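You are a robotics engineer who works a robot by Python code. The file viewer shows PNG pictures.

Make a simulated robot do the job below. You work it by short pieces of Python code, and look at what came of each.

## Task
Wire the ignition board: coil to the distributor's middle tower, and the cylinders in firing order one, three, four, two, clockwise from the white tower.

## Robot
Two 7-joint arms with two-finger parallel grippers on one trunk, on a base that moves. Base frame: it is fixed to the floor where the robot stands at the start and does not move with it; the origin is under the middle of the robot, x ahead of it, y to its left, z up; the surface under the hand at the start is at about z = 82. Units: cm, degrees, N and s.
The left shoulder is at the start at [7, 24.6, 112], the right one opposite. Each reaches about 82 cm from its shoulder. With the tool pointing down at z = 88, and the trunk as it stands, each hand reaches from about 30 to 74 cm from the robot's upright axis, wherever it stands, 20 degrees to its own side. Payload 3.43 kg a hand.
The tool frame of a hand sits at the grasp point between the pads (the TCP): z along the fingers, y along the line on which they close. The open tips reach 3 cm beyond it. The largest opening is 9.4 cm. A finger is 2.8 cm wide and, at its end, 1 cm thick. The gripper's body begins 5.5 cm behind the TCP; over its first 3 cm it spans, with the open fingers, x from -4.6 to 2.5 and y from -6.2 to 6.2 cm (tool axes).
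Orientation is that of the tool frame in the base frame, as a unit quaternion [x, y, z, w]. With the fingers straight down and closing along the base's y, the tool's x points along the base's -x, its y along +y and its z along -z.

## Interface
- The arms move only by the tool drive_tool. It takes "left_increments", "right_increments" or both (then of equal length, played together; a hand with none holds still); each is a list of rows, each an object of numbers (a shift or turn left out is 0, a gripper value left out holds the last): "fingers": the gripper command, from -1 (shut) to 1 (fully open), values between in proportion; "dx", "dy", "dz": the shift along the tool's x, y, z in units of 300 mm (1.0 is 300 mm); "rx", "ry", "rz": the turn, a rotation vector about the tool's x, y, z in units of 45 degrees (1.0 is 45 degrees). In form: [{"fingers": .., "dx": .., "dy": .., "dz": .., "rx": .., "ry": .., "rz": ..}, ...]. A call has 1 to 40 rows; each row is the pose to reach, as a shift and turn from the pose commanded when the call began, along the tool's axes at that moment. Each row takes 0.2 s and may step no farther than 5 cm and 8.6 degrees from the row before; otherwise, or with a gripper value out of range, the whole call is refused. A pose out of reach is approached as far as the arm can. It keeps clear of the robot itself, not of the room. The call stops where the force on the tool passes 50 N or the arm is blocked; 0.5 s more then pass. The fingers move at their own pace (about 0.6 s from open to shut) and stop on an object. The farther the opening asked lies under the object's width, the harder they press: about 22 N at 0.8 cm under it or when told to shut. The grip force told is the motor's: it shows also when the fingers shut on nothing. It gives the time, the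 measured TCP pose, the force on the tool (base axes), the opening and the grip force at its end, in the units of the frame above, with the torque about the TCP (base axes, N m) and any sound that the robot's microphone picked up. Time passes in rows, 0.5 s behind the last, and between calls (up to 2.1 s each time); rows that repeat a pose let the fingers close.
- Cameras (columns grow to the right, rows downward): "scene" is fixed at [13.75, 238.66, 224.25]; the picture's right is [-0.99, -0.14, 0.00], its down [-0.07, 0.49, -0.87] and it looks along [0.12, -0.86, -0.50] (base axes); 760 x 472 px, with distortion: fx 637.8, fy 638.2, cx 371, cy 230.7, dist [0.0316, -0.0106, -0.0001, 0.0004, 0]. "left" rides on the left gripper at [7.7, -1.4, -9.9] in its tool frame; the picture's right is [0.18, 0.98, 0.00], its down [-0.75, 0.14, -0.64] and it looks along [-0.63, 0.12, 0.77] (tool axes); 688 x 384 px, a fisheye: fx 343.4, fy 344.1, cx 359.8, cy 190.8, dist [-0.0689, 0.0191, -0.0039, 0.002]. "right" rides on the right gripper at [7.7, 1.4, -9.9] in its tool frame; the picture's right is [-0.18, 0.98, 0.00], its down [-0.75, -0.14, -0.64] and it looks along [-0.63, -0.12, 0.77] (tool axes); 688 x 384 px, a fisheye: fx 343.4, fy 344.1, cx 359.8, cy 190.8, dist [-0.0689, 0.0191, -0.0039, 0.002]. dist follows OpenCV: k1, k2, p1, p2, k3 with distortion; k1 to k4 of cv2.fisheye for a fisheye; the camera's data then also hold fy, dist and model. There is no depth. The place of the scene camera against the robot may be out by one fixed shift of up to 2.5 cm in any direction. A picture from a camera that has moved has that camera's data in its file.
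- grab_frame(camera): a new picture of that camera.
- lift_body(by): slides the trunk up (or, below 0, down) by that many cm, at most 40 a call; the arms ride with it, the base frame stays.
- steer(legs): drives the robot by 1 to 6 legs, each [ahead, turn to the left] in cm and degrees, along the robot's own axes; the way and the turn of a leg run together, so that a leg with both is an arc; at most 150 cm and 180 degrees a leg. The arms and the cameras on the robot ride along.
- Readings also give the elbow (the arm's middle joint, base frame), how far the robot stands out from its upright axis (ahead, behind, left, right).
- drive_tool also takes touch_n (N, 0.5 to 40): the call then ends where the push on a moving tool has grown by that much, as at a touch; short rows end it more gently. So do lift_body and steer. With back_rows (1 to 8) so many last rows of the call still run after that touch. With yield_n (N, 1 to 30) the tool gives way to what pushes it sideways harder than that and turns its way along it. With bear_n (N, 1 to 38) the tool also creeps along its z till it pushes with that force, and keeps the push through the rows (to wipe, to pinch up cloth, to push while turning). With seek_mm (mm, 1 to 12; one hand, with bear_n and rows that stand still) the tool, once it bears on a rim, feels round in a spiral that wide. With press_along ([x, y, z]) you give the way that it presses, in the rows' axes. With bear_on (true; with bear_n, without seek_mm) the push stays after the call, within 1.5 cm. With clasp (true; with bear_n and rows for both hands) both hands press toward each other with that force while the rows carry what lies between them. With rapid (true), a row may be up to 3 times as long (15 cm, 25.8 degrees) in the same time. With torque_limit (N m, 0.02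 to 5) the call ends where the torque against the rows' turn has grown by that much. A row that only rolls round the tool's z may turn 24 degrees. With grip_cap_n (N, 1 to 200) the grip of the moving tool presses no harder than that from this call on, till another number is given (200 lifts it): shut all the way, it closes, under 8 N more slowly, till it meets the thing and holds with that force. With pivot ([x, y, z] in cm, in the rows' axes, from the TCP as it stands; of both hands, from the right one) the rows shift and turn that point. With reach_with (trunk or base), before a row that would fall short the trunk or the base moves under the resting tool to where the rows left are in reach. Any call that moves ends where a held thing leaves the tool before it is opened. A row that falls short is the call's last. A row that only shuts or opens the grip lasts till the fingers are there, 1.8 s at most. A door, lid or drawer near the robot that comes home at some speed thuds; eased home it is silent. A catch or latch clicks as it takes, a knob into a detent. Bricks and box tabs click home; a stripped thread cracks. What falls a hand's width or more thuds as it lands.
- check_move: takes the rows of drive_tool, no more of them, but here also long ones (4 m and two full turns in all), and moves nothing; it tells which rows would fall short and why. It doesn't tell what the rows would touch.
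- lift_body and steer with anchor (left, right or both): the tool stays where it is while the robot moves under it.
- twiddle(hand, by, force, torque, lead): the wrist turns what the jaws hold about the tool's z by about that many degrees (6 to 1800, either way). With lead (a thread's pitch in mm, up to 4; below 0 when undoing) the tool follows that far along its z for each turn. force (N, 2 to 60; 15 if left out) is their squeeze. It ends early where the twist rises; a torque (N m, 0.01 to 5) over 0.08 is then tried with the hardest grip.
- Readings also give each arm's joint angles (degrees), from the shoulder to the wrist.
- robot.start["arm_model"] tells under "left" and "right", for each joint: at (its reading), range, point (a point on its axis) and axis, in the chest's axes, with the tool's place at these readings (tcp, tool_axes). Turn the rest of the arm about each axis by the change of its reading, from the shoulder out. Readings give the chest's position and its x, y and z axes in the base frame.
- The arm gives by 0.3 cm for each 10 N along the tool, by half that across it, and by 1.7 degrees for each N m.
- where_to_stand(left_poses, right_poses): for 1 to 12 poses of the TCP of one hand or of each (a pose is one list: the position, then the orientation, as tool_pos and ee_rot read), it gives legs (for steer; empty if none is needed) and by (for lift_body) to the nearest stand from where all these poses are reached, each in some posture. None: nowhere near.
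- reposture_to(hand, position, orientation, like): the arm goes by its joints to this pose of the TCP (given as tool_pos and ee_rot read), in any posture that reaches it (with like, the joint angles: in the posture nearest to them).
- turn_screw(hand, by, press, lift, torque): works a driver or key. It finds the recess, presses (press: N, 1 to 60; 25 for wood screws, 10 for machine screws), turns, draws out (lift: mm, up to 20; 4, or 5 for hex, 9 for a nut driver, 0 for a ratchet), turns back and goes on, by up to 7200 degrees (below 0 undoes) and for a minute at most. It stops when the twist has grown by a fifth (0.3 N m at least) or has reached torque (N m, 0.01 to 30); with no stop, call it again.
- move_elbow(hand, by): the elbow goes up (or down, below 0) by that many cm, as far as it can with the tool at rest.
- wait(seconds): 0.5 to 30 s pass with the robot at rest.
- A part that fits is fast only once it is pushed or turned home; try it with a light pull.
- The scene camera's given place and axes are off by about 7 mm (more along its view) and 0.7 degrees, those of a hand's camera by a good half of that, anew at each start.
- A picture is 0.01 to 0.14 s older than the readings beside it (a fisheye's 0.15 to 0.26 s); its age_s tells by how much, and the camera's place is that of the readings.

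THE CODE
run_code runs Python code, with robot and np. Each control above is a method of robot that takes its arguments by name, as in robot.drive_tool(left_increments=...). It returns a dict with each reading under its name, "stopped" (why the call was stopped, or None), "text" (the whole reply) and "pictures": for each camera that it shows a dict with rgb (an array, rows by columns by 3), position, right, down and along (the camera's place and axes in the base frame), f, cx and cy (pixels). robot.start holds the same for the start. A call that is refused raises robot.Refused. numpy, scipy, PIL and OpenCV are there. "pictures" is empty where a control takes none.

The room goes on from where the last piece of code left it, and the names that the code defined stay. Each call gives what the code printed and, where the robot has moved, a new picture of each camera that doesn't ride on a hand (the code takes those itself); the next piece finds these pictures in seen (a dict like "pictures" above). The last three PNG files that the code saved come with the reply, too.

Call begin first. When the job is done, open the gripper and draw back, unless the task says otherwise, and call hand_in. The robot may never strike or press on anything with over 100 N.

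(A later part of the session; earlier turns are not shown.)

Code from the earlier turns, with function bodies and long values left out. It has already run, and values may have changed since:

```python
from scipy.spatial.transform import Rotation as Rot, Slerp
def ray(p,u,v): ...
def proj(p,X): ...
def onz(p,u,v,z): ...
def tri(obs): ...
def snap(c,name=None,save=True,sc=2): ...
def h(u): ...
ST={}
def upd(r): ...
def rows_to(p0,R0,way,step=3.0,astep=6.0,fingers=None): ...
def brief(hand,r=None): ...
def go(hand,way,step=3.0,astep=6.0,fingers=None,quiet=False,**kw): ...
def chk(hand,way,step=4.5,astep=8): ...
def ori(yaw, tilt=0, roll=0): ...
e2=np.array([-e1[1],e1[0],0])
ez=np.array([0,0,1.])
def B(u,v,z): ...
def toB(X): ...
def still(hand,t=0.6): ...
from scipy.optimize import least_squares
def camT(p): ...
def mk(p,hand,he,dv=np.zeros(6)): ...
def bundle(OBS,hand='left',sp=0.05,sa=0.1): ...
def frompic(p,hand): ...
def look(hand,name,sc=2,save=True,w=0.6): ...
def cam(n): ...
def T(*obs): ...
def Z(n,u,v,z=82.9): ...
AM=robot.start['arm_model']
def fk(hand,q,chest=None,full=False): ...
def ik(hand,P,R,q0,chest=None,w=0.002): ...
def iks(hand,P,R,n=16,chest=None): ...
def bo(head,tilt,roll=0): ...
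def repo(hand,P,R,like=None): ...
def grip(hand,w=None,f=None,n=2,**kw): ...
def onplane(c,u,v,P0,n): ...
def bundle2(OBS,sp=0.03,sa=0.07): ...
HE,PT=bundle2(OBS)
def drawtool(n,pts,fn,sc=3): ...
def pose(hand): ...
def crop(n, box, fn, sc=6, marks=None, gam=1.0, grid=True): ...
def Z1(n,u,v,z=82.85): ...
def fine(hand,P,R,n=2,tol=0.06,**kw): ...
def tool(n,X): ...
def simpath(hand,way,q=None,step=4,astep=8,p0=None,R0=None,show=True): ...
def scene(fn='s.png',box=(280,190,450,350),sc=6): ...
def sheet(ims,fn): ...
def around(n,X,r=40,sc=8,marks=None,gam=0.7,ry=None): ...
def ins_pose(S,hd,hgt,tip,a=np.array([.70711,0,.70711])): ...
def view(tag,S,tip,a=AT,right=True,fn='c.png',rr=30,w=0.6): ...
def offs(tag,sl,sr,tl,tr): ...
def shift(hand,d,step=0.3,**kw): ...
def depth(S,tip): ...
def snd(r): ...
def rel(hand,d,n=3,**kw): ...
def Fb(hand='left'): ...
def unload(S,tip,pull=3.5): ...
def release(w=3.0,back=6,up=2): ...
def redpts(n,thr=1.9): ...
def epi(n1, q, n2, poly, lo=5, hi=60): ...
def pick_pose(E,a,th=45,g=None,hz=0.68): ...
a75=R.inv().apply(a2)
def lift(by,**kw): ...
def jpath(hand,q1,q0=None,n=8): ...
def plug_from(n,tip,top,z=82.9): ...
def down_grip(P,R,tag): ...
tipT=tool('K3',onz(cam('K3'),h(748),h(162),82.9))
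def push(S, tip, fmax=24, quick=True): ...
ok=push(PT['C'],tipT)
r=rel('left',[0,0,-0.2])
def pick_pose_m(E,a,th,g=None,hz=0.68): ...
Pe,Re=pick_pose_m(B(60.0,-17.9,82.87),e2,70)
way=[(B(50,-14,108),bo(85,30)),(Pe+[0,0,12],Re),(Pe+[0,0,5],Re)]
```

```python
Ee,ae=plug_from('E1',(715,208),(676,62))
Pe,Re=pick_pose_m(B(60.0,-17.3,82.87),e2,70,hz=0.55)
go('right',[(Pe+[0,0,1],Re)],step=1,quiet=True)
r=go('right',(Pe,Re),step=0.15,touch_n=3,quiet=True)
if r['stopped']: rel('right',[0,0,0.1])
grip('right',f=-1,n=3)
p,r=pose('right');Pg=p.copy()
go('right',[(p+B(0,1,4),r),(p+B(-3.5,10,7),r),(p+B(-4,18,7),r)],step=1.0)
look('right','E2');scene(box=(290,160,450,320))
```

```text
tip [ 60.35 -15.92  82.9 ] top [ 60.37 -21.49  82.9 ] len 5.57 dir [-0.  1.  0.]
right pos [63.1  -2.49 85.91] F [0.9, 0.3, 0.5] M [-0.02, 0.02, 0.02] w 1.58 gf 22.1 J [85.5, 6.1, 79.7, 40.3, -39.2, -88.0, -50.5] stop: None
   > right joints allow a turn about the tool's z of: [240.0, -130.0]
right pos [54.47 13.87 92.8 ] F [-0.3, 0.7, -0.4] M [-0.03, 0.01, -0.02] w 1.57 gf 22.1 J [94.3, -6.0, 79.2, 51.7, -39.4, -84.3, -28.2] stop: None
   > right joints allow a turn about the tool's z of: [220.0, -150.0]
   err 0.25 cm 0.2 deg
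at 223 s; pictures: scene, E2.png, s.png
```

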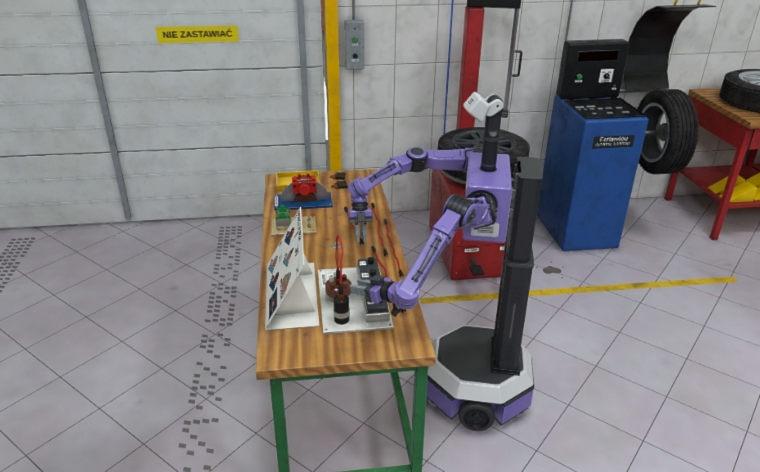

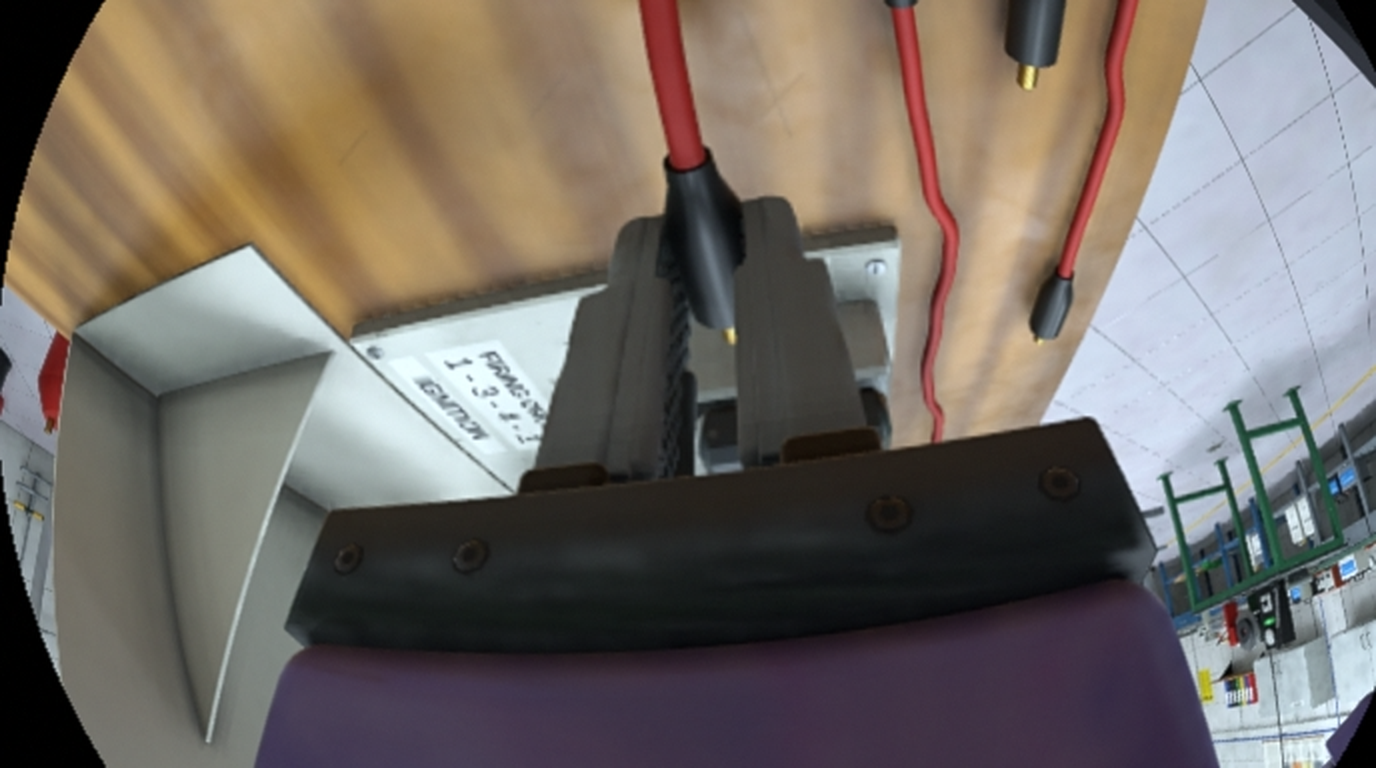

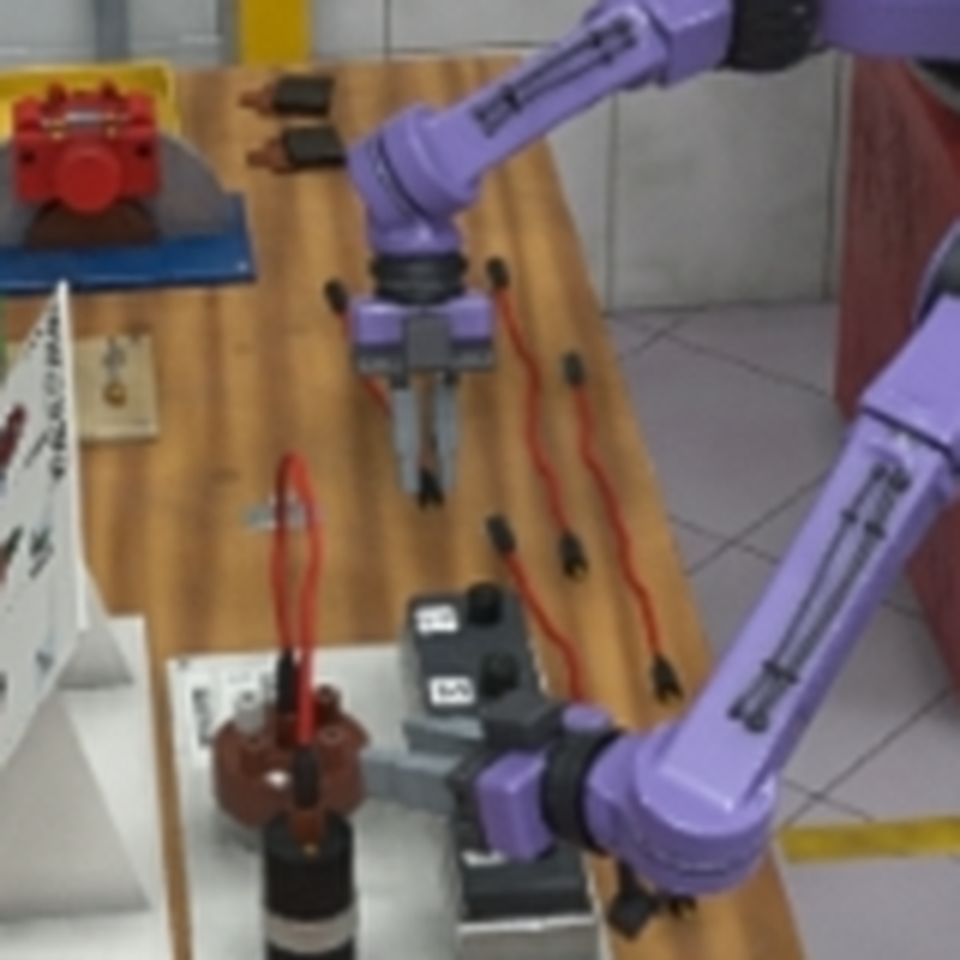

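```python
p,r=pose('right')
go('right',(np.r_[p[:2]+B(0,1.5,0)[:2],Pg[2]+1.0],r),step=1,quiet=True)
go('right',(np.r_[p[:2]+B(0,1.5,0)[:2],Pg[2]+0.05],r),step=0.15,touch_n=3,quiet=True)
grip('right',4)
p,r=pose('right')
go('right',[(p+[0,0,8],r),(B(46,-18,106),bo(75,25)),(B(36,-38,112),bo(65,20))],quiet=True)
grip('right',f=1)
P,R=pick_pose(B(56.2,2.2,82.87),e2,45,hz=0.7)
way=[(B(56,46,106),bo(-45,55)),(B(52,30,106),bo(-45,15)),(B(54,12,104),bo(-70,-25)),(P+[0,0,10],R),(P+[0,0,4],R)]
chk('left',way+[(P,R)]);simpath('left',way)
```

```text
right pos [54.38 15.45 86.01] F [0.1, -0.7, -0.1] M [-0.02, -0.04, -0.01] w 4.04 gf 0.0 J [88.1, -11.1, 75.6, 44.5, -42.0, -79.0, -33.5] stop: None
   > right joints allow a turn about the tool's z of: [220.0, -140.0]
right pos [ 44.99 -26.26 112.19] F [-0.5, 0.1, 0.7] M [0.01, -0.02, -0.02] w 9.34 gf 0.1 J [130.6, 68.3, 73.9, 106.4, -19.8, -112.1, -3.2] stop: None
   > right joints allow a turn about the tool's z of: [200.0, -180.0]
21 left hand would fall short: row 10 (row 10: the arm would meet the robot's body; short by 2.0 cm and 5.0 degrees; another posture of the arm reaches the last pose; with reach_with the robot looks for a place from which the rows are in reach)
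[ 56.  46. 106.] [161.  28. -61.  93.  89. -90. -97.] maxerr 0.00 maxstep 8 elbow [ 27.  34. 134.]
[ 52.  30. 106.] [151. -18. -54. 114.  76. -81. -76.] maxerr 0.00 maxstep 10 elbow [ 26.  11. 135.]
[ 54.  12. 104.] [151. -21. -10.  93.  29. -90. -31.] maxerr 0.00 maxstep 11 elbow [ 26.   8. 134.]
[56.2  -1.06 95.28] [ 124.  -21.   13.   64.    4. -110.   -5.] maxerr 0.00 maxstep 10 elbow [ 33.   5. 124.]
[56.2  -1.06 89.28] [ 116.  -21.   12.   62.   -1. -105.   -3.] maxerr 0.00 maxstep 4 elbow [ 35.   4. 121.]
at 234 s; pictures: scene
```

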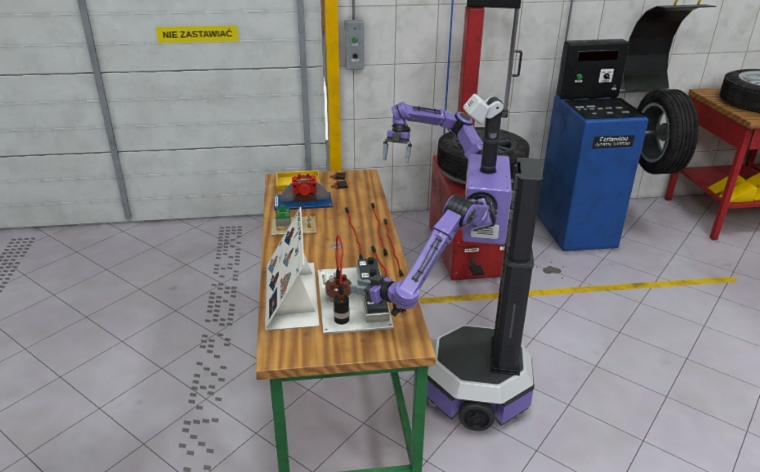

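```python
go('left',(B(55,48,108),bo(-45,50)))
Pq,Rq=B(52,30,107),bo(-50,0)
q,e=ik('left',Pq,Rq,[160,30,10,105,-15,-70,-15]);print(q,e);jpath('left',q)
```

```text
left pos [ 39.63  61.47 108.17] F [0.0, -0.3, 0.6] M [-0.01, 0.01, -0.05] w 2.97 gf 0.1 J [156.0, 24.2, -66.4, 88.4, 92.9, -97.6, -90.9] stop: None
   > left joints allow a turn about the tool's z of: [80.0, -260.0]
   err 0.24 cm 0.3 deg
[ 168.     80.36   30.23  107.48  -27.47 -131.07   36.54] 0.0036074498723848605
  tip [ 57.  47. 106.] cam [ 45.  58. 107.] wrist [ 45.  58. 120.] elbow [ 28.  33. 134.]
  tip [ 53.  39. 100.] cam [ 44.  52. 102.] wrist [ 48.  55. 114.] elbow [ 28.  35. 133.]
  tip [49. 32. 98.] cam [43. 47. 99.] wrist [ 51.  50. 110.] elbow [ 28.  38. 131.]
  tip [45. 28. 97.] cam [43. 44. 99.] wrist [ 54.  45. 108.] elbow [ 28.  40. 129.]
  tip [43. 26. 97.] cam [ 44.  42. 101.] wrist [ 55.  39. 108.] elbow [ 28.  42. 127.]
  tip [42. 26. 97.] cam [ 46.  40. 104.] wrist [ 56.  35. 111.] elbow [ 27.  44. 125.]
  tip [44. 26. 98.] cam [ 47.  38. 108.] wrist [ 56.  31. 115.] elbow [ 27.  46. 122.]
  tip [ 48.  28. 100.] cam [ 47.  38. 113.] wrist [ 55.  30. 120.] elbow [ 26.  47. 120.]
  tip [ 52.  30. 104.] cam [ 46.  38. 117.] wrist [ 52.  30. 126.] elbow [ 25.  48. 117.]
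at 235 s; pictures: scene
```

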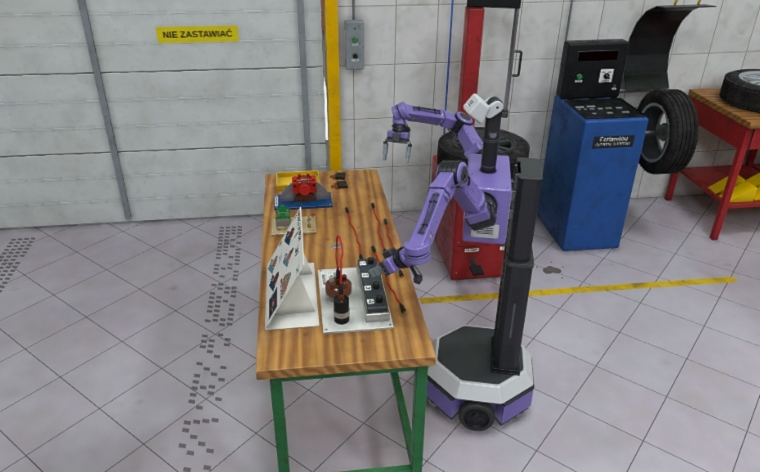

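```python
for way in ([(B(55,46,104),bo(-45,5)),(B(55,28,102),bo(-55,-10)),(B(56,10,100),bo(-75,-30)),(P+[0,0,10],R),(P+[0,0,4],R)],
            [(B(55,46,104),bo(-45,5)),(B(53,28,100),bo(-75,-20)),(B(55,10,99),bo(-90,-40)),(P+[0,0,10],R),(P+[0,0,4],R)]):
    chk('left',way+[(P,R)]);simpath('left',way)
```

```text
22 left hand would fall short: row 12 (row 12: the arm would meet the robot's body; short by 2.2 cm and 3.0 degrees; another posture of the arm reaches the last pose; with reach_with the robot looks for a place from which the rows are in reach)
[ 55.  46. 104.] [132.   3. -69.  89.  77. -90. -80.] maxerr 0.00 maxstep 4 elbow [ 36.  20. 130.]
[ 55.  28. 102.] [140. -21. -46. 101.  57. -80. -64.] maxerr 0.00 maxstep 12 elbow [ 30.   8. 132.]
[ 56.  10. 100.] [143. -21.  -8.  86.  23. -89. -28.] maxerr 0.00 maxstep 10 elbow [ 29.   7. 131.]
[56.2  -1.06 95.28] [ 124.  -21.   13.   64.    3. -110.   -5.] maxerr 0.00 maxstep 8 elbow [ 33.   5. 124.]
[56.2  -1.06 89.28] [ 116.  -21.   12.   62.   -1. -105.   -3.] maxerr 0.00 maxstep 4 elbow [ 35.   4. 121.]
22 left hand would fall short: row 11 (row 11: the arm would meet the robot's body; short by 3.6 cm and 8.0 degrees; another posture of the arm reaches the last pose; with reach_with the robot looks for a place from which the rows are in reach)
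[ 55.  46. 104.] [132.   3. -69.  89.  77. -90. -80.] maxerr 0.00 maxstep 4 elbow [ 36.  20. 130.]
[ 53.  28. 100.] [146. -21. -34. 108.  35. -66. -74.] maxerr 0.00 maxstep 19 elbow [ 28.   9. 133.]
[55. 10. 99.] [144. -21.   1.  91.   5. -85. -29.] maxerr 0.00 maxstep 10 elbow [ 28.   7. 132.]
[56.2  -1.06 95.28] [ 124.  -21.   13.   64.    3. -110.   -5.] maxerr 0.00 maxstep 11 elbow [ 33.   5. 124.]
[56.2  -1.06 89.28] [ 116.  -21.   12.   62.   -1. -105.   -3.] maxerr 0.00 maxstep 4 elbow [ 35.   4. 121.]
at 235 s; pictures: scene
```

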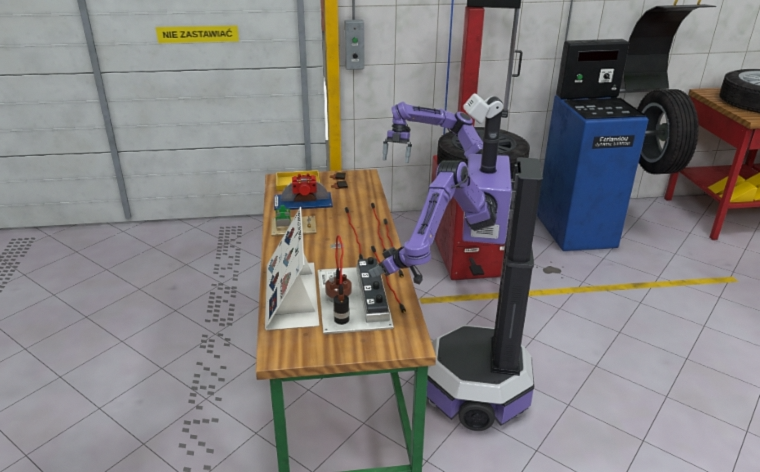

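```python
go('left',(B(54,46,105),bo(-45,5)))
def swivel(hand,j3,P=None,R=None,do=True):
    if P is None: P,R=pose(hand)
    q=np.array(ST[hand+'_joint angles']);lo,hi=np.array(AM[hand]['range']).T
    for t in np.linspace(q[2],j3,9)[1:]:
        q0=q.copy()
        def f(x):
            p,r=fk(hand,x);return np.r_[p-P,np.degrees((R.inv()*r).as_rotvec())*0.3,(x-q0)*0.002,(x[2]-t)*0.05]
        q=least_squares(f,np.clip(q,lo+2.1,hi-2.1),bounds=(lo+2,hi-2)).x
    print(q.round(0));jpath(hand,q,n=4)
    if do: repo(hand,P,R,q)
    return q
q=swivel('left',0,do=False)
```

```text
left pos [ 39.21  59.3  104.89] F [0.3, 0.7, -0.9] M [0.0, 0.0, -0.03] w 2.97 gf 0.1 J [133.5, 2.2, -70.4, 89.8, 76.6, -91.0, -80.9] stop: None
   > left joints allow a turn about the tool's z of: [90.0, -250.0]
   err 0.09 cm 0.4 deg
[168.  27. -40.  89.  13. -75. -50.]
  tip [ 54.  46. 102.] cam [ 46.  54. 114.] wrist [ 53.  48. 124.] elbow [ 35.  20. 131.]
  tip [ 52.  47. 101.] cam [ 45.  55. 113.] wrist [ 52.  49. 123.] elbow [ 33.  23. 133.]
  tip [ 51.  47. 100.] cam [ 44.  55. 113.] wrist [ 52.  49. 122.] elbow [ 31.  27. 135.]
  tip [ 52.  46. 100.] cam [ 45.  54. 113.] wrist [ 53.  49. 122.] elbow [ 28.  31. 135.]
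  tip [ 54.  46. 102.] cam [ 47.  54. 114.] wrist [ 53.  47. 124.] elbow [ 25.  34. 135.]
at 237 s; pictures: scene
```

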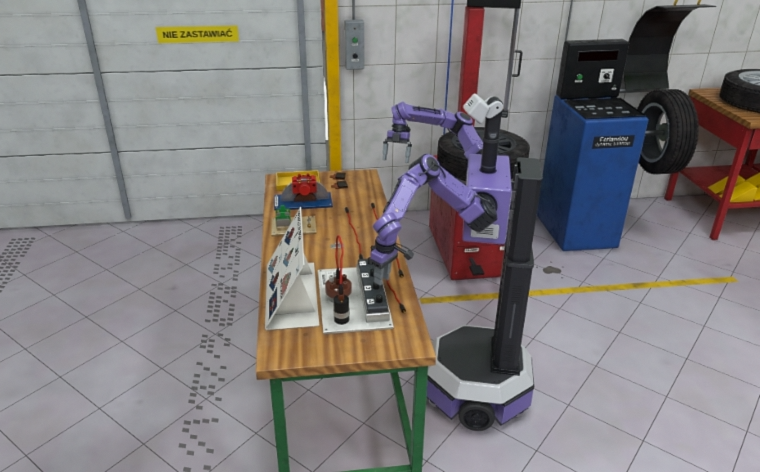

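```python
lift(11,anchor='left');brief('left')
q=swivel('left',-12)
way=[(B(55,28,103),bo(-55,-10)),(B(56,10,100),bo(-75,-30)),(P+[0,0,10],R),(P+[0,0,4],R)]
chk('left',way+[(P,R)]);simpath('left',way)
```

```text
chest [-0.02, 0.01, 122.22] [-80.5, 3.5] None []
left pos [ 39.18  59.26 104.88] F [-0.2, 0.5, 0.1] M [-0.02, 0.01, -0.01] w 2.97 gf 0.1 J [123.8, 5.2, -64.4, 94.3, 81.7, -77.8, -92.3] stop: None
[168.  42. -35.  94. -10. -60. -44.]
  tip [ 54.  46. 102.] cam [ 46.  54. 114.] wrist [ 53.  47. 124.] elbow [ 38.  20. 137.]
  tip [ 50.  47. 101.] cam [ 43.  55. 114.] wrist [ 51.  49. 123.] elbow [ 36.  25. 140.]
  tip [ 49.  47. 100.] cam [ 42.  55. 113.] wrist [ 51.  50. 122.] elbow [ 33.  31. 142.]
  tip [ 50.  46. 100.] cam [ 44.  55. 113.] wrist [ 52.  49. 122.] elbow [ 29.  35. 143.]
  tip [ 54.  46. 102.] cam [ 47.  54. 114.] wrist [ 53.  47. 124.] elbow [ 26.  40. 142.]
left pos [ 39.17  59.01 105.  ] F [-1.4, 0.8, -0.1] M [0.02, -0.02, 0.01] w 2.97 gf 0.2 J [164.9, 38.4, -36.9, 94.4, -2.7, -57.3, -50.8] stop: None
16 every row is in reach
[ 55.  28. 103.] [148.  14. -16. 103.  -1. -56. -33.] maxerr 0.00 maxstep 5 elbow [ 32.  25. 145.]
[ 56.  10. 100.] [130. -12.   1.  86.   4. -76. -19.] maxerr 0.00 maxstep 6 elbow [ 34.   9. 138.]
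[56.2  -1.06 95.28] [ 108.  -21.   11.   57.   -5. -102.   -2.] maxerr 0.00 maxstep 10 elbow [ 36.   4. 128.]
[56.2  -1.06 89.28] [  97.  -21.    9.   49.   -8. -101.   -1.] maxerr 0.00 maxstep 6 elbow [ 37.   4. 123.]
at 242 s; pictures: scene
```

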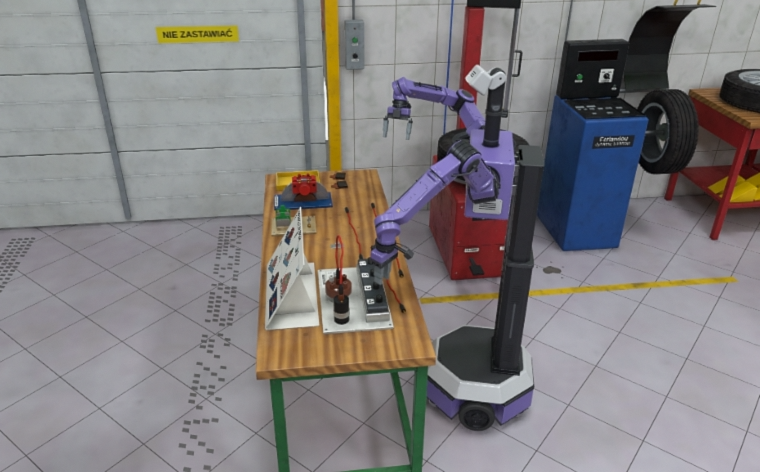

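```python
go('left',way,fingers=4/4.7-1)
look('left','M1')
```

```text
left pos [54.5  14.5  89.23] F [-0.6, 0.8, 0.4] M [-0.01, 0.01, 0.01] w 3.98 gf 0.0 J [95.6, -16.7, 17.9, 47.6, -15.7, -105.9, 3.0] stop: None
   > left joints allow a turn about the tool's z of: [210.0, -170.0]
   err 0.11 cm 0.2 deg
at 247 s; pictures: scene, M1.png
```

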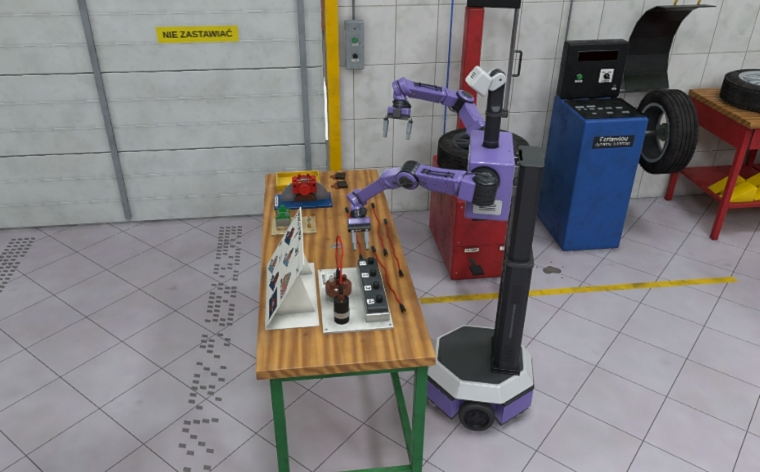

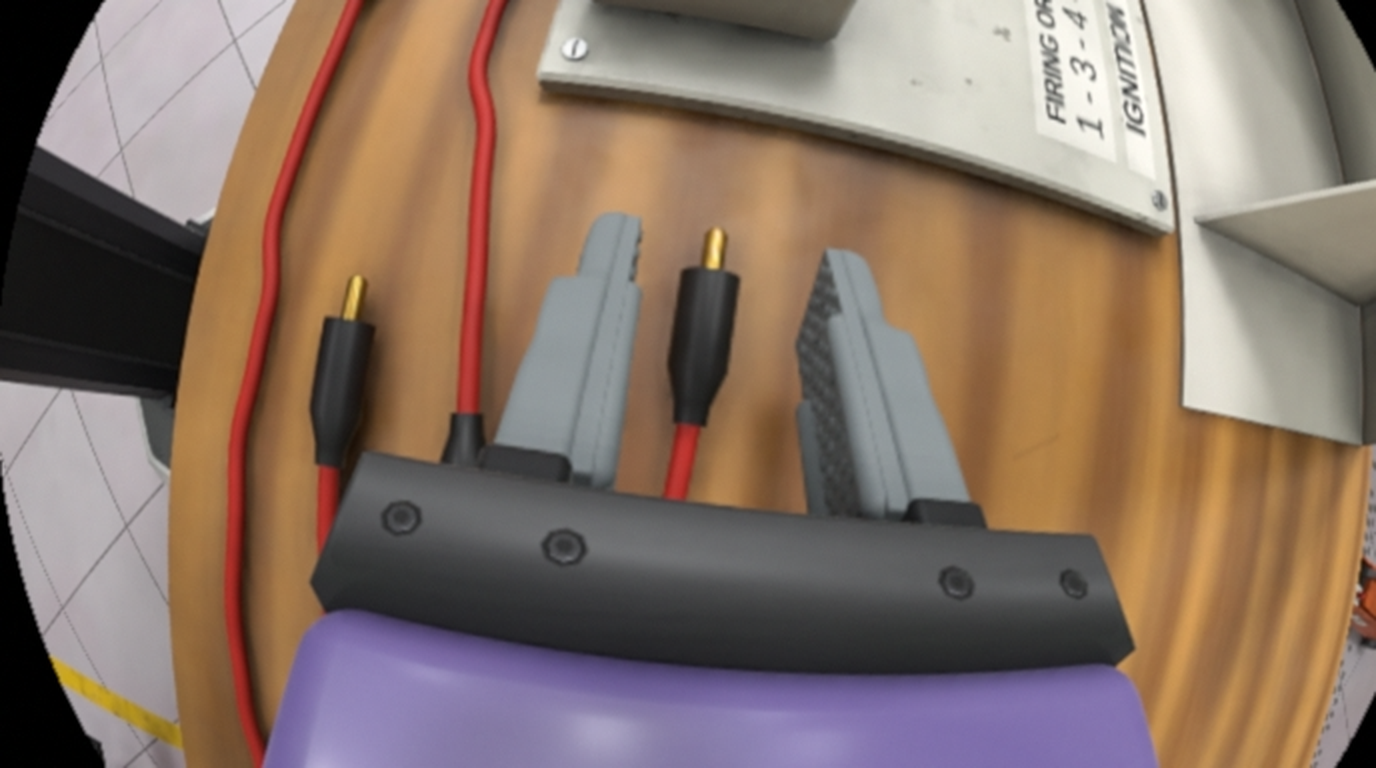

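```python
E,a=plug_from('M1',(716.5,227),(689,424))
P,R=pick_pose(E,a,45,hz=0.68)
go('left',(P+[0,0,0.9],R),step=0.8,quiet=True)
down_grip(P,R,'M2')
shift('left',[0,0,4],step=0.8)
look('left','M3')
```

```text
tip [56.29  3.66 82.9 ] top [56.29 -2.15 82.9 ] len 5.82 dir [-0.  1.  0.]
at [-0.02  0.1   0.07] None
left pos [54.47 14.61 85.44] F [0.6, -0.6, -0.7] M [0.04, 0.02, 0.01] w 1.53 gf 22.2 J [88.6, -16.7, 18.0, 41.6, -19.7, -104.5, 2.5] stop: None
   > left joints allow a turn about the tool's z of: [190.0, -170.0]
left pos [54.56 14.74 89.43] F [-0.7, -0.6, 0.5] M [-0.02, -0.02, -0.02] w 1.53 gf 21.9 J [96.5, -14.3, 22.1, 50.1, -20.1, -105.9, 4.7] stop: None
   > left joints allow a turn about the tool's z of: [210.0, -170.0]
   err 0.21 cm 0.2 deg
at 255 s; pictures: scene, M2.png, M3.png
```

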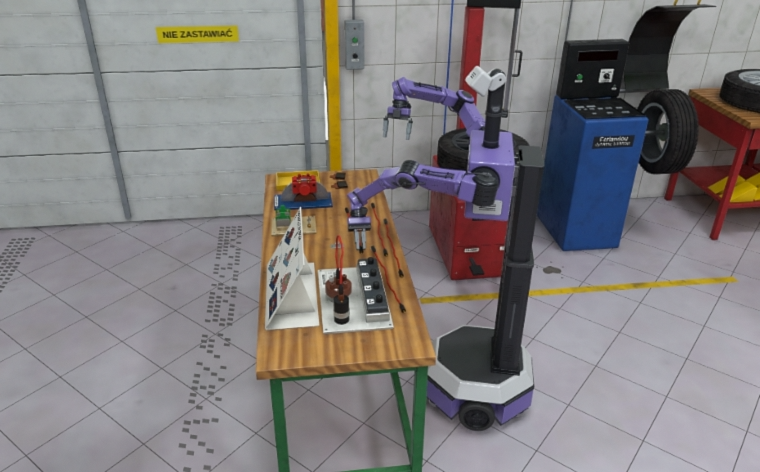

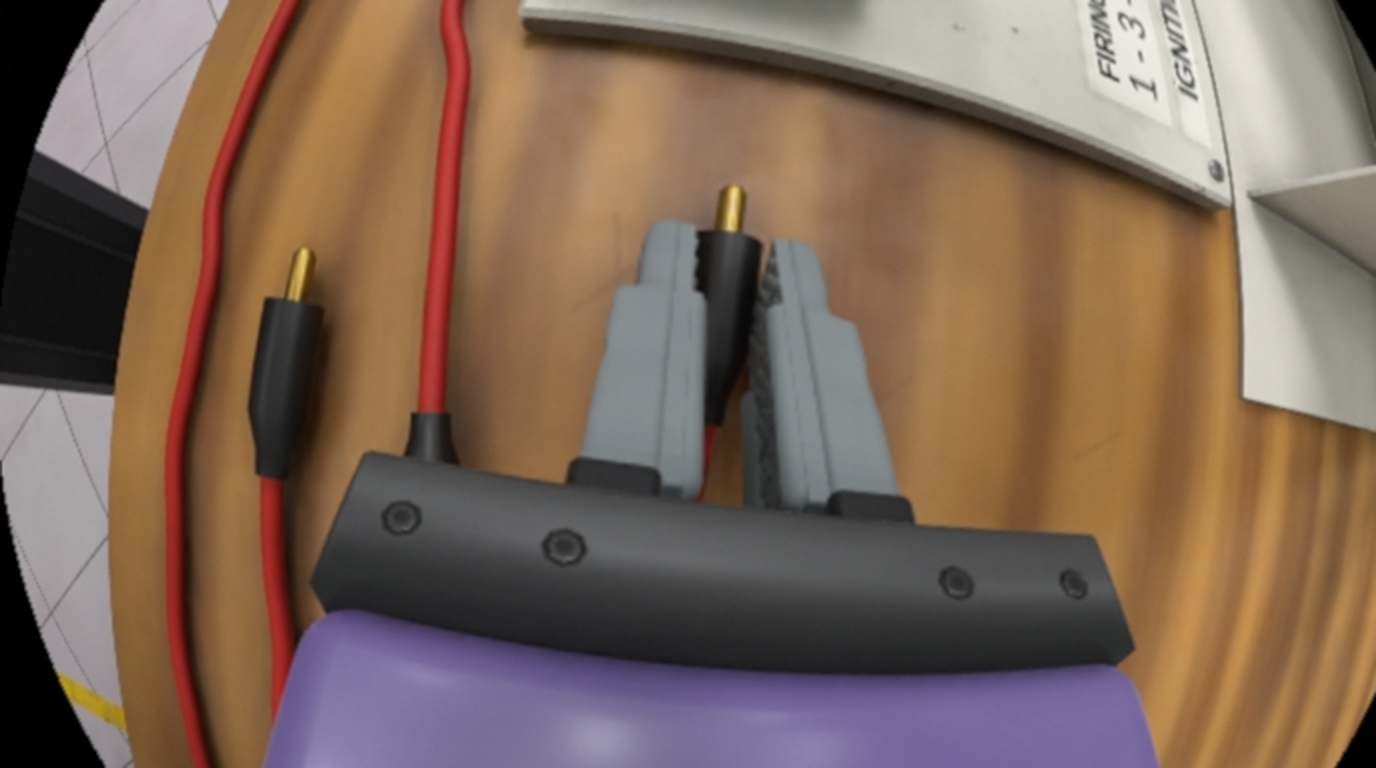

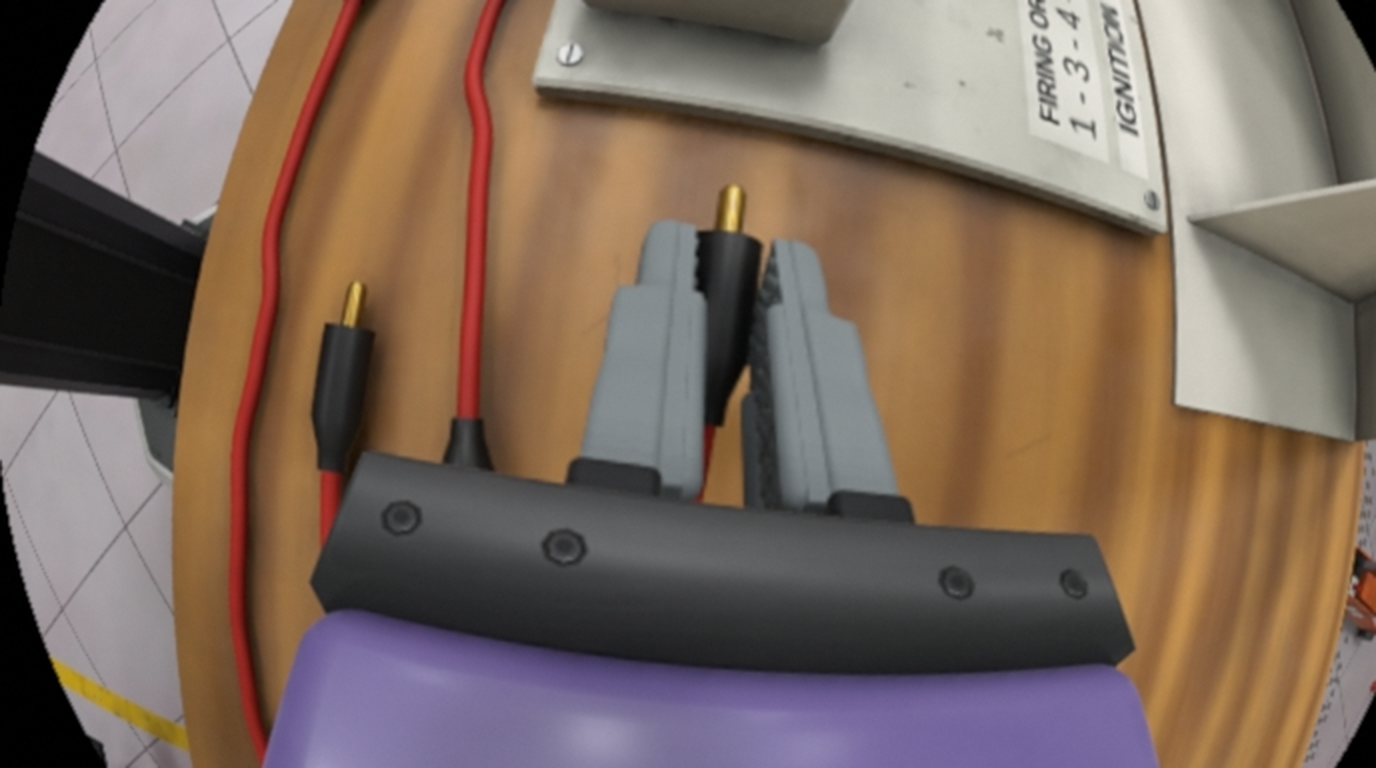

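```python
tipT=tool('M2',onz(cam('M2'),h(734),h(184),82.9));print(tipT)
PW,RW=ins_pose(PT['W'],38,3,tipT)
for way in ([(B(56.5,2,96),bo(-90,-45)),(B(57,9,101),bo(-50,0)),(B(57,19,101),bo(-10,15)),(B(62,20,101),bo(30,30)),(PW+[0,0,1.5],RW),(PW,RW)],
            [(B(56.5,2,96),bo(-90,-45)),(B(57,9,101),bo(-60,0)),(B(57,19,101),bo(-30,45)),(B(62,20,101),bo(20,45)),(PW+[0,0,1.5],RW),(PW,RW)]):
    chk('left',way+[(PW-[0,0,5],RW)]);simpath('left',way+[(PW-[0,0,5],RW)])
```

```text
[1.59 0.05 5.05]
28 every row is in reach
[56.5  2.  96. ] [ 110.   -9.   24.   66.  -19. -105.    5.] maxerr 0.00 maxstep 9 elbow [ 38.   9. 129.]
[ 57.   9. 101.] [136.  26.  21.  99. -28. -60.  12.] maxerr 0.00 maxstep 6 elbow [ 36.  27. 139.]
[ 57.  19. 101.] [152.  25.  -3. 115. -37. -29.  35.] maxerr 0.00 maxstep 5 elbow [ 31.  29. 144.]
[ 62.  20. 101.] [141.  -9. -13. 110. -21. -14.  71.] maxerr 0.00 maxstep 6 elbow [ 32.  13. 143.]
[ 68.33  23.89 100.57] [125. -21. -28.  98. -24.  -9.  89.] maxerr 0.00 maxstep 11 elbow [ 34.   6. 136.]
[68.33 23.89 99.07] [123. -21. -28.  98. -30.  -8.  96.] maxerr 0.00 maxstep 7 elbow [ 35.   6. 135.]
[68.33 23.89 94.07] [115. -21. -30.  94. -54.  -7. 123.] maxerr 0.01 maxstep 14 elbow [ 36.   6. 131.]
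29 every row is in reach
[56.5  2.  96. ] [ 110.   -9.   24.   66.  -19. -105.    5.] maxerr 0.00 maxstep 9 elbow [ 38.   9. 129.]
[ 57.   9. 101.] [135.  28.  24.  99. -31. -62.   5.] maxerr 0.00 maxstep 7 elbow [ 37.  28. 139.]
[ 57.  19. 101.] [154.  25. -17. 128. -56.  26.   1.] maxerr 0.00 maxstep 17 elbow [ 30.  30. 144.]
[ 62.  20. 101.] [139. -20. -17. 119.  13.  14.  24.] maxerr 0.00 maxstep 10 elbow [ 30.   7. 141.]
[ 68.33  23.89 100.57] [132.  -4. -13.  98.  94.  25. -62.] maxerr 0.01 maxstep 57 elbow [ 36.  14. 139.]
[68.33 23.89 99.07] [129.  -5. -14.  98.  93.  24. -58.] maxerr 0.00 maxstep 4 elbow [ 36.  13. 138.]
[68.33 23.89 94.07] [121.  -7. -16.  94.  86.  21. -45.] maxerr 0.00 maxstep 7 elbow [ 38.  12. 134.]
at 255 s; pictures: scene
```

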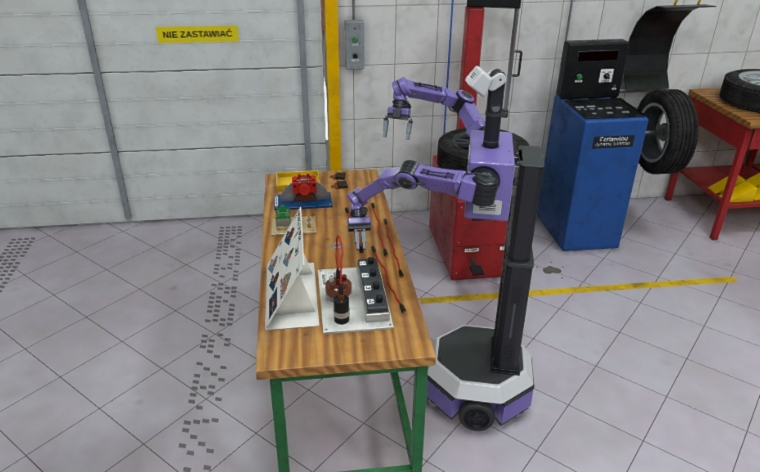

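```python
go('left',(B(56.5,2,96),bo(-90,-45)),step=1.5,quiet=True)
lift(-11,anchor='left');brief('left')
PW,RW=ins_pose(PT['W'],45,3,tipT)
way=[(B(57,9,101),bo(-50,0)),(B(58,19,101),bo(-5,12)),(B(63,20,101),bo(40,28)),(PW+[0,0,1.5],RW),(PW,RW)]
chk('left',way+[(PW-[0,0,5],RW)]);simpath('left',way+[(PW-[0,0,5],RW)])
```

```text
chest [0.07, -0.12, 111.18] [-69.0, 15.0] None []
left pos [53.93 17.56 95.99] F [-0.6, -0.1, -1.1] M [0.0, -0.01, 0.04] w 1.53 gf 21.8 J [124.4, -7.5, 25.8, 70.2, -10.3, -115.0, 4.1] stop: None
26 every row is in reach
[ 57.   9. 101.] [148.  26.  22.  96. -15. -76.  13.] maxerr 0.00 maxstep 5 elbow [ 32.  28. 132.]
[ 58.  19. 101.] [164.  25.   0. 108. -21. -54.  38.] maxerr 0.00 maxstep 4 elbow [ 27.  31. 136.]
[ 63.  20. 101.] [154.  -4. -10. 103. -13. -41.  78.] maxerr 0.00 maxstep 7 elbow [ 28.  16. 136.]
[ 68.53  23.67 100.57] [141. -16. -22.  96. -19. -31.  88.] maxerr 0.00 maxstep 5 elbow [ 31.  10. 131.]
[68.53 23.67 99.07] [139. -17. -23.  96. -19. -29.  89.] maxerr 0.00 maxstep 2 elbow [ 31.   9. 131.]
[68.53 23.67 94.07] [132. -19. -25.  96. -20. -23.  92.] maxerr 0.00 maxstep 4 elbow [ 33.   7. 128.]
at 259 s; pictures: scene
```

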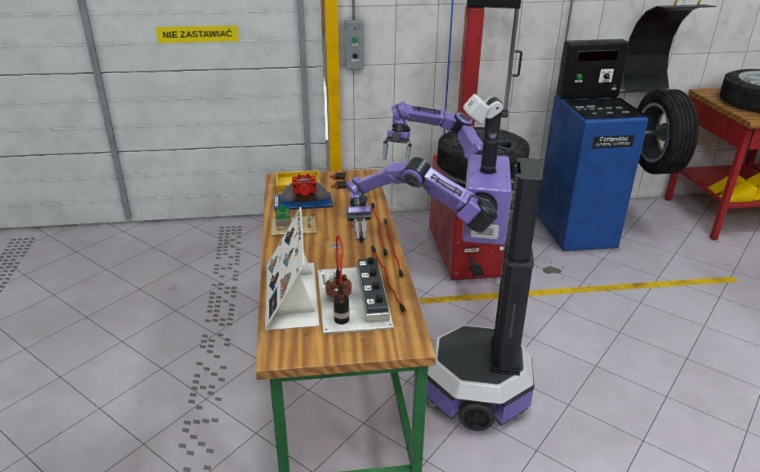

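```python
go('left',[(B(57,9,101),bo(-50,0)),(B(58,18,101),bo(-8,14))],step=1.3,astep=3.5)
go('right',(B(46,-20,110),bo(60,25)),quiet=True)
look('right','M4r');look('left','M4',w=0);scene()
```

```text
left pos [ 50.88  33.56 100.83] F [-0.9, -0.3, -0.5] M [0.02, 0.05, -0.01] w 1.53 gf 21.5 J [163.9, 26.0, 1.5, 109.7, -24.0, -51.3, 37.5] stop: None
   > left joints allow a turn about the tool's z of: [240.0, -190.0]
   err 0.13 cm 0.2 deg
at 268 s; pictures: scene, M4r.png, M4.png, s.png
```

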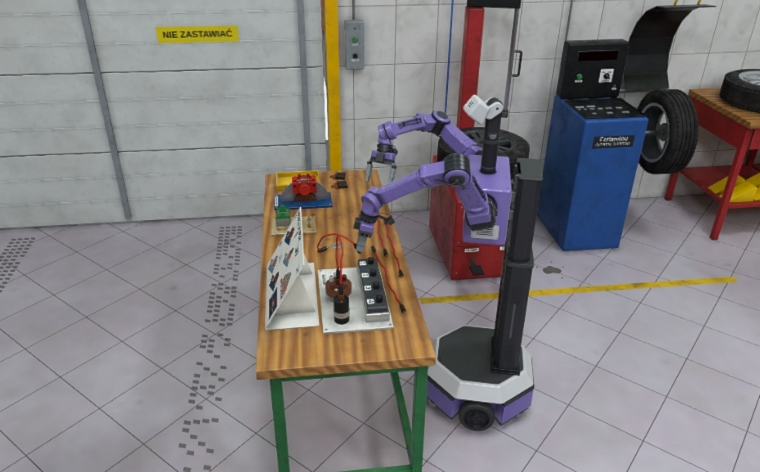

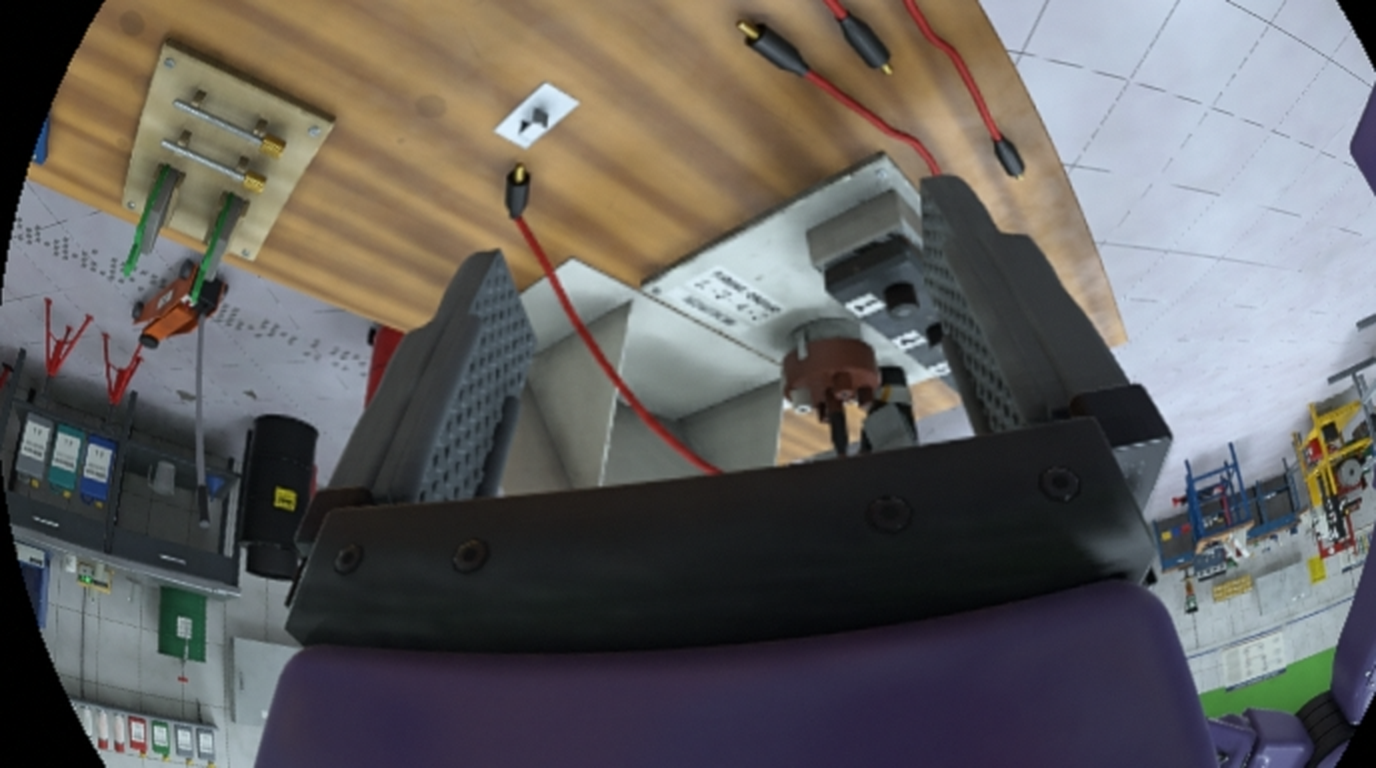

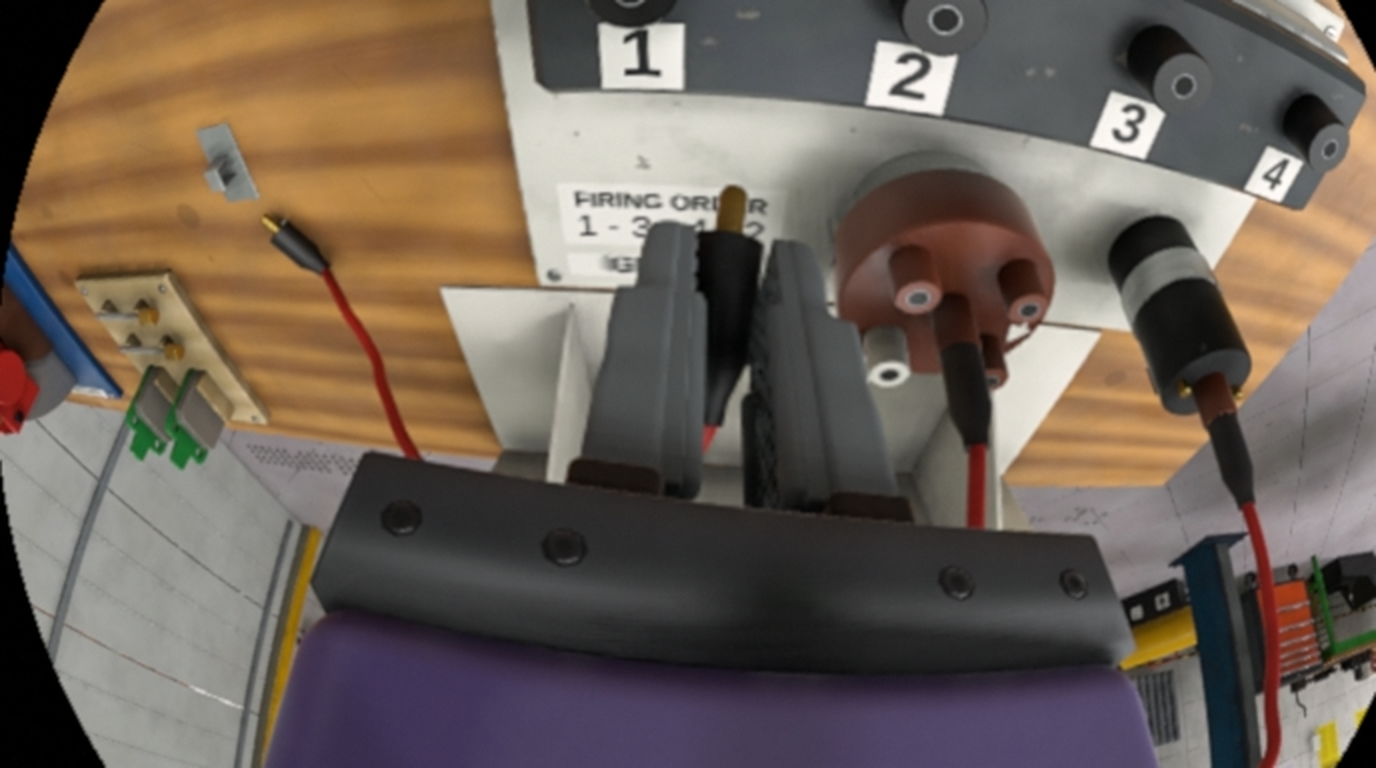

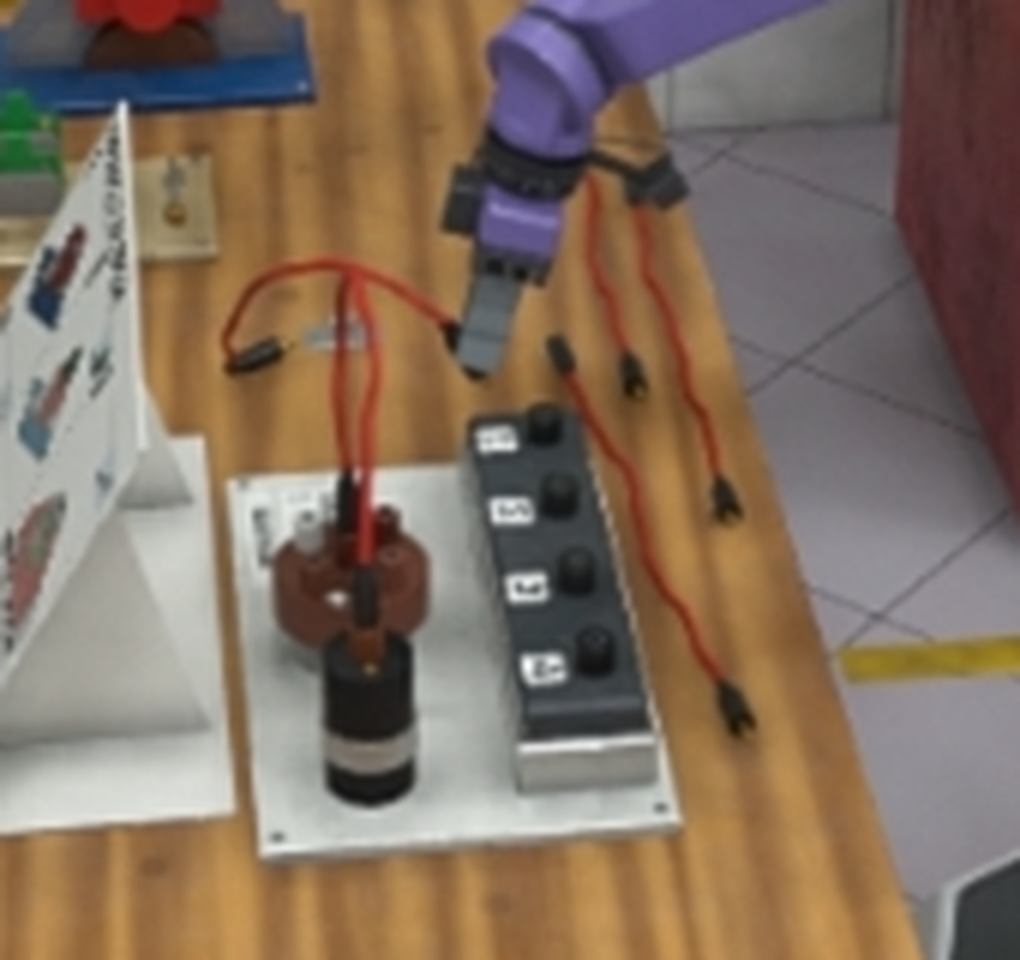

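```python
print('clip',Z('M4',210,127,82.1),Z('M4',243,200,82.1),'free',T(('M4',264,217),('M4r',521,165)),T(('M4',327,270),('M4r',515,215)))
def lean(R,direc,ang):
    d=B(np.cos(np.radians(direc)),np.sin(np.radians(direc)),0)
    return Rot.from_rotvec(np.cross(ez,d)*np.radians(ang))*R
way=[(B(57,25,101),bo(0,25)),(B(58,26,101),lean(bo(15,42),260,15))]
chk('left',way);simpath('left',way)
go('left',way,step=1.0,astep=2.5)
look('right','M5r');scene()
```

```text
clip [ 62.47 -11.64  82.1 ] [ 68.2  -11.54  82.1 ] free (array([69.14, -9.66, 82.77]), [array([ 0. , -0.2]), array([-0.1,  0.1])]) (array([73.92, -6.56, 82.72]), [array([-0. ,  0.1]), array([ 0., -0.])])
6 every row is in reach
[ 57.  25. 101.] [168.   3. -21. 120.  16. -26.  -6.] maxerr 0.00 maxstep 28 elbow [ 23.  22. 139.]
[ 58.  26. 101.] [160. -21. -20. 130.  35.   7. -18.] maxerr 0.01 maxstep 18 elbow [ 22.   9. 136.]
left pos [ 48.5  41.  100.9] F [-0.2, -0.8, 0.6] M [0.02, 0.05, 0.02] w 1.53 gf 22.2 J [148.7, 80.3, 33.9, 130.7, -99.3, -104.9, 107.4] stop: None
   > left joints allow a turn about the tool's z of: [280.0, -60.0]
   err 0.11 cm 0.2 deg
at 275 s; pictures: scene, M5r.png, s.png
```

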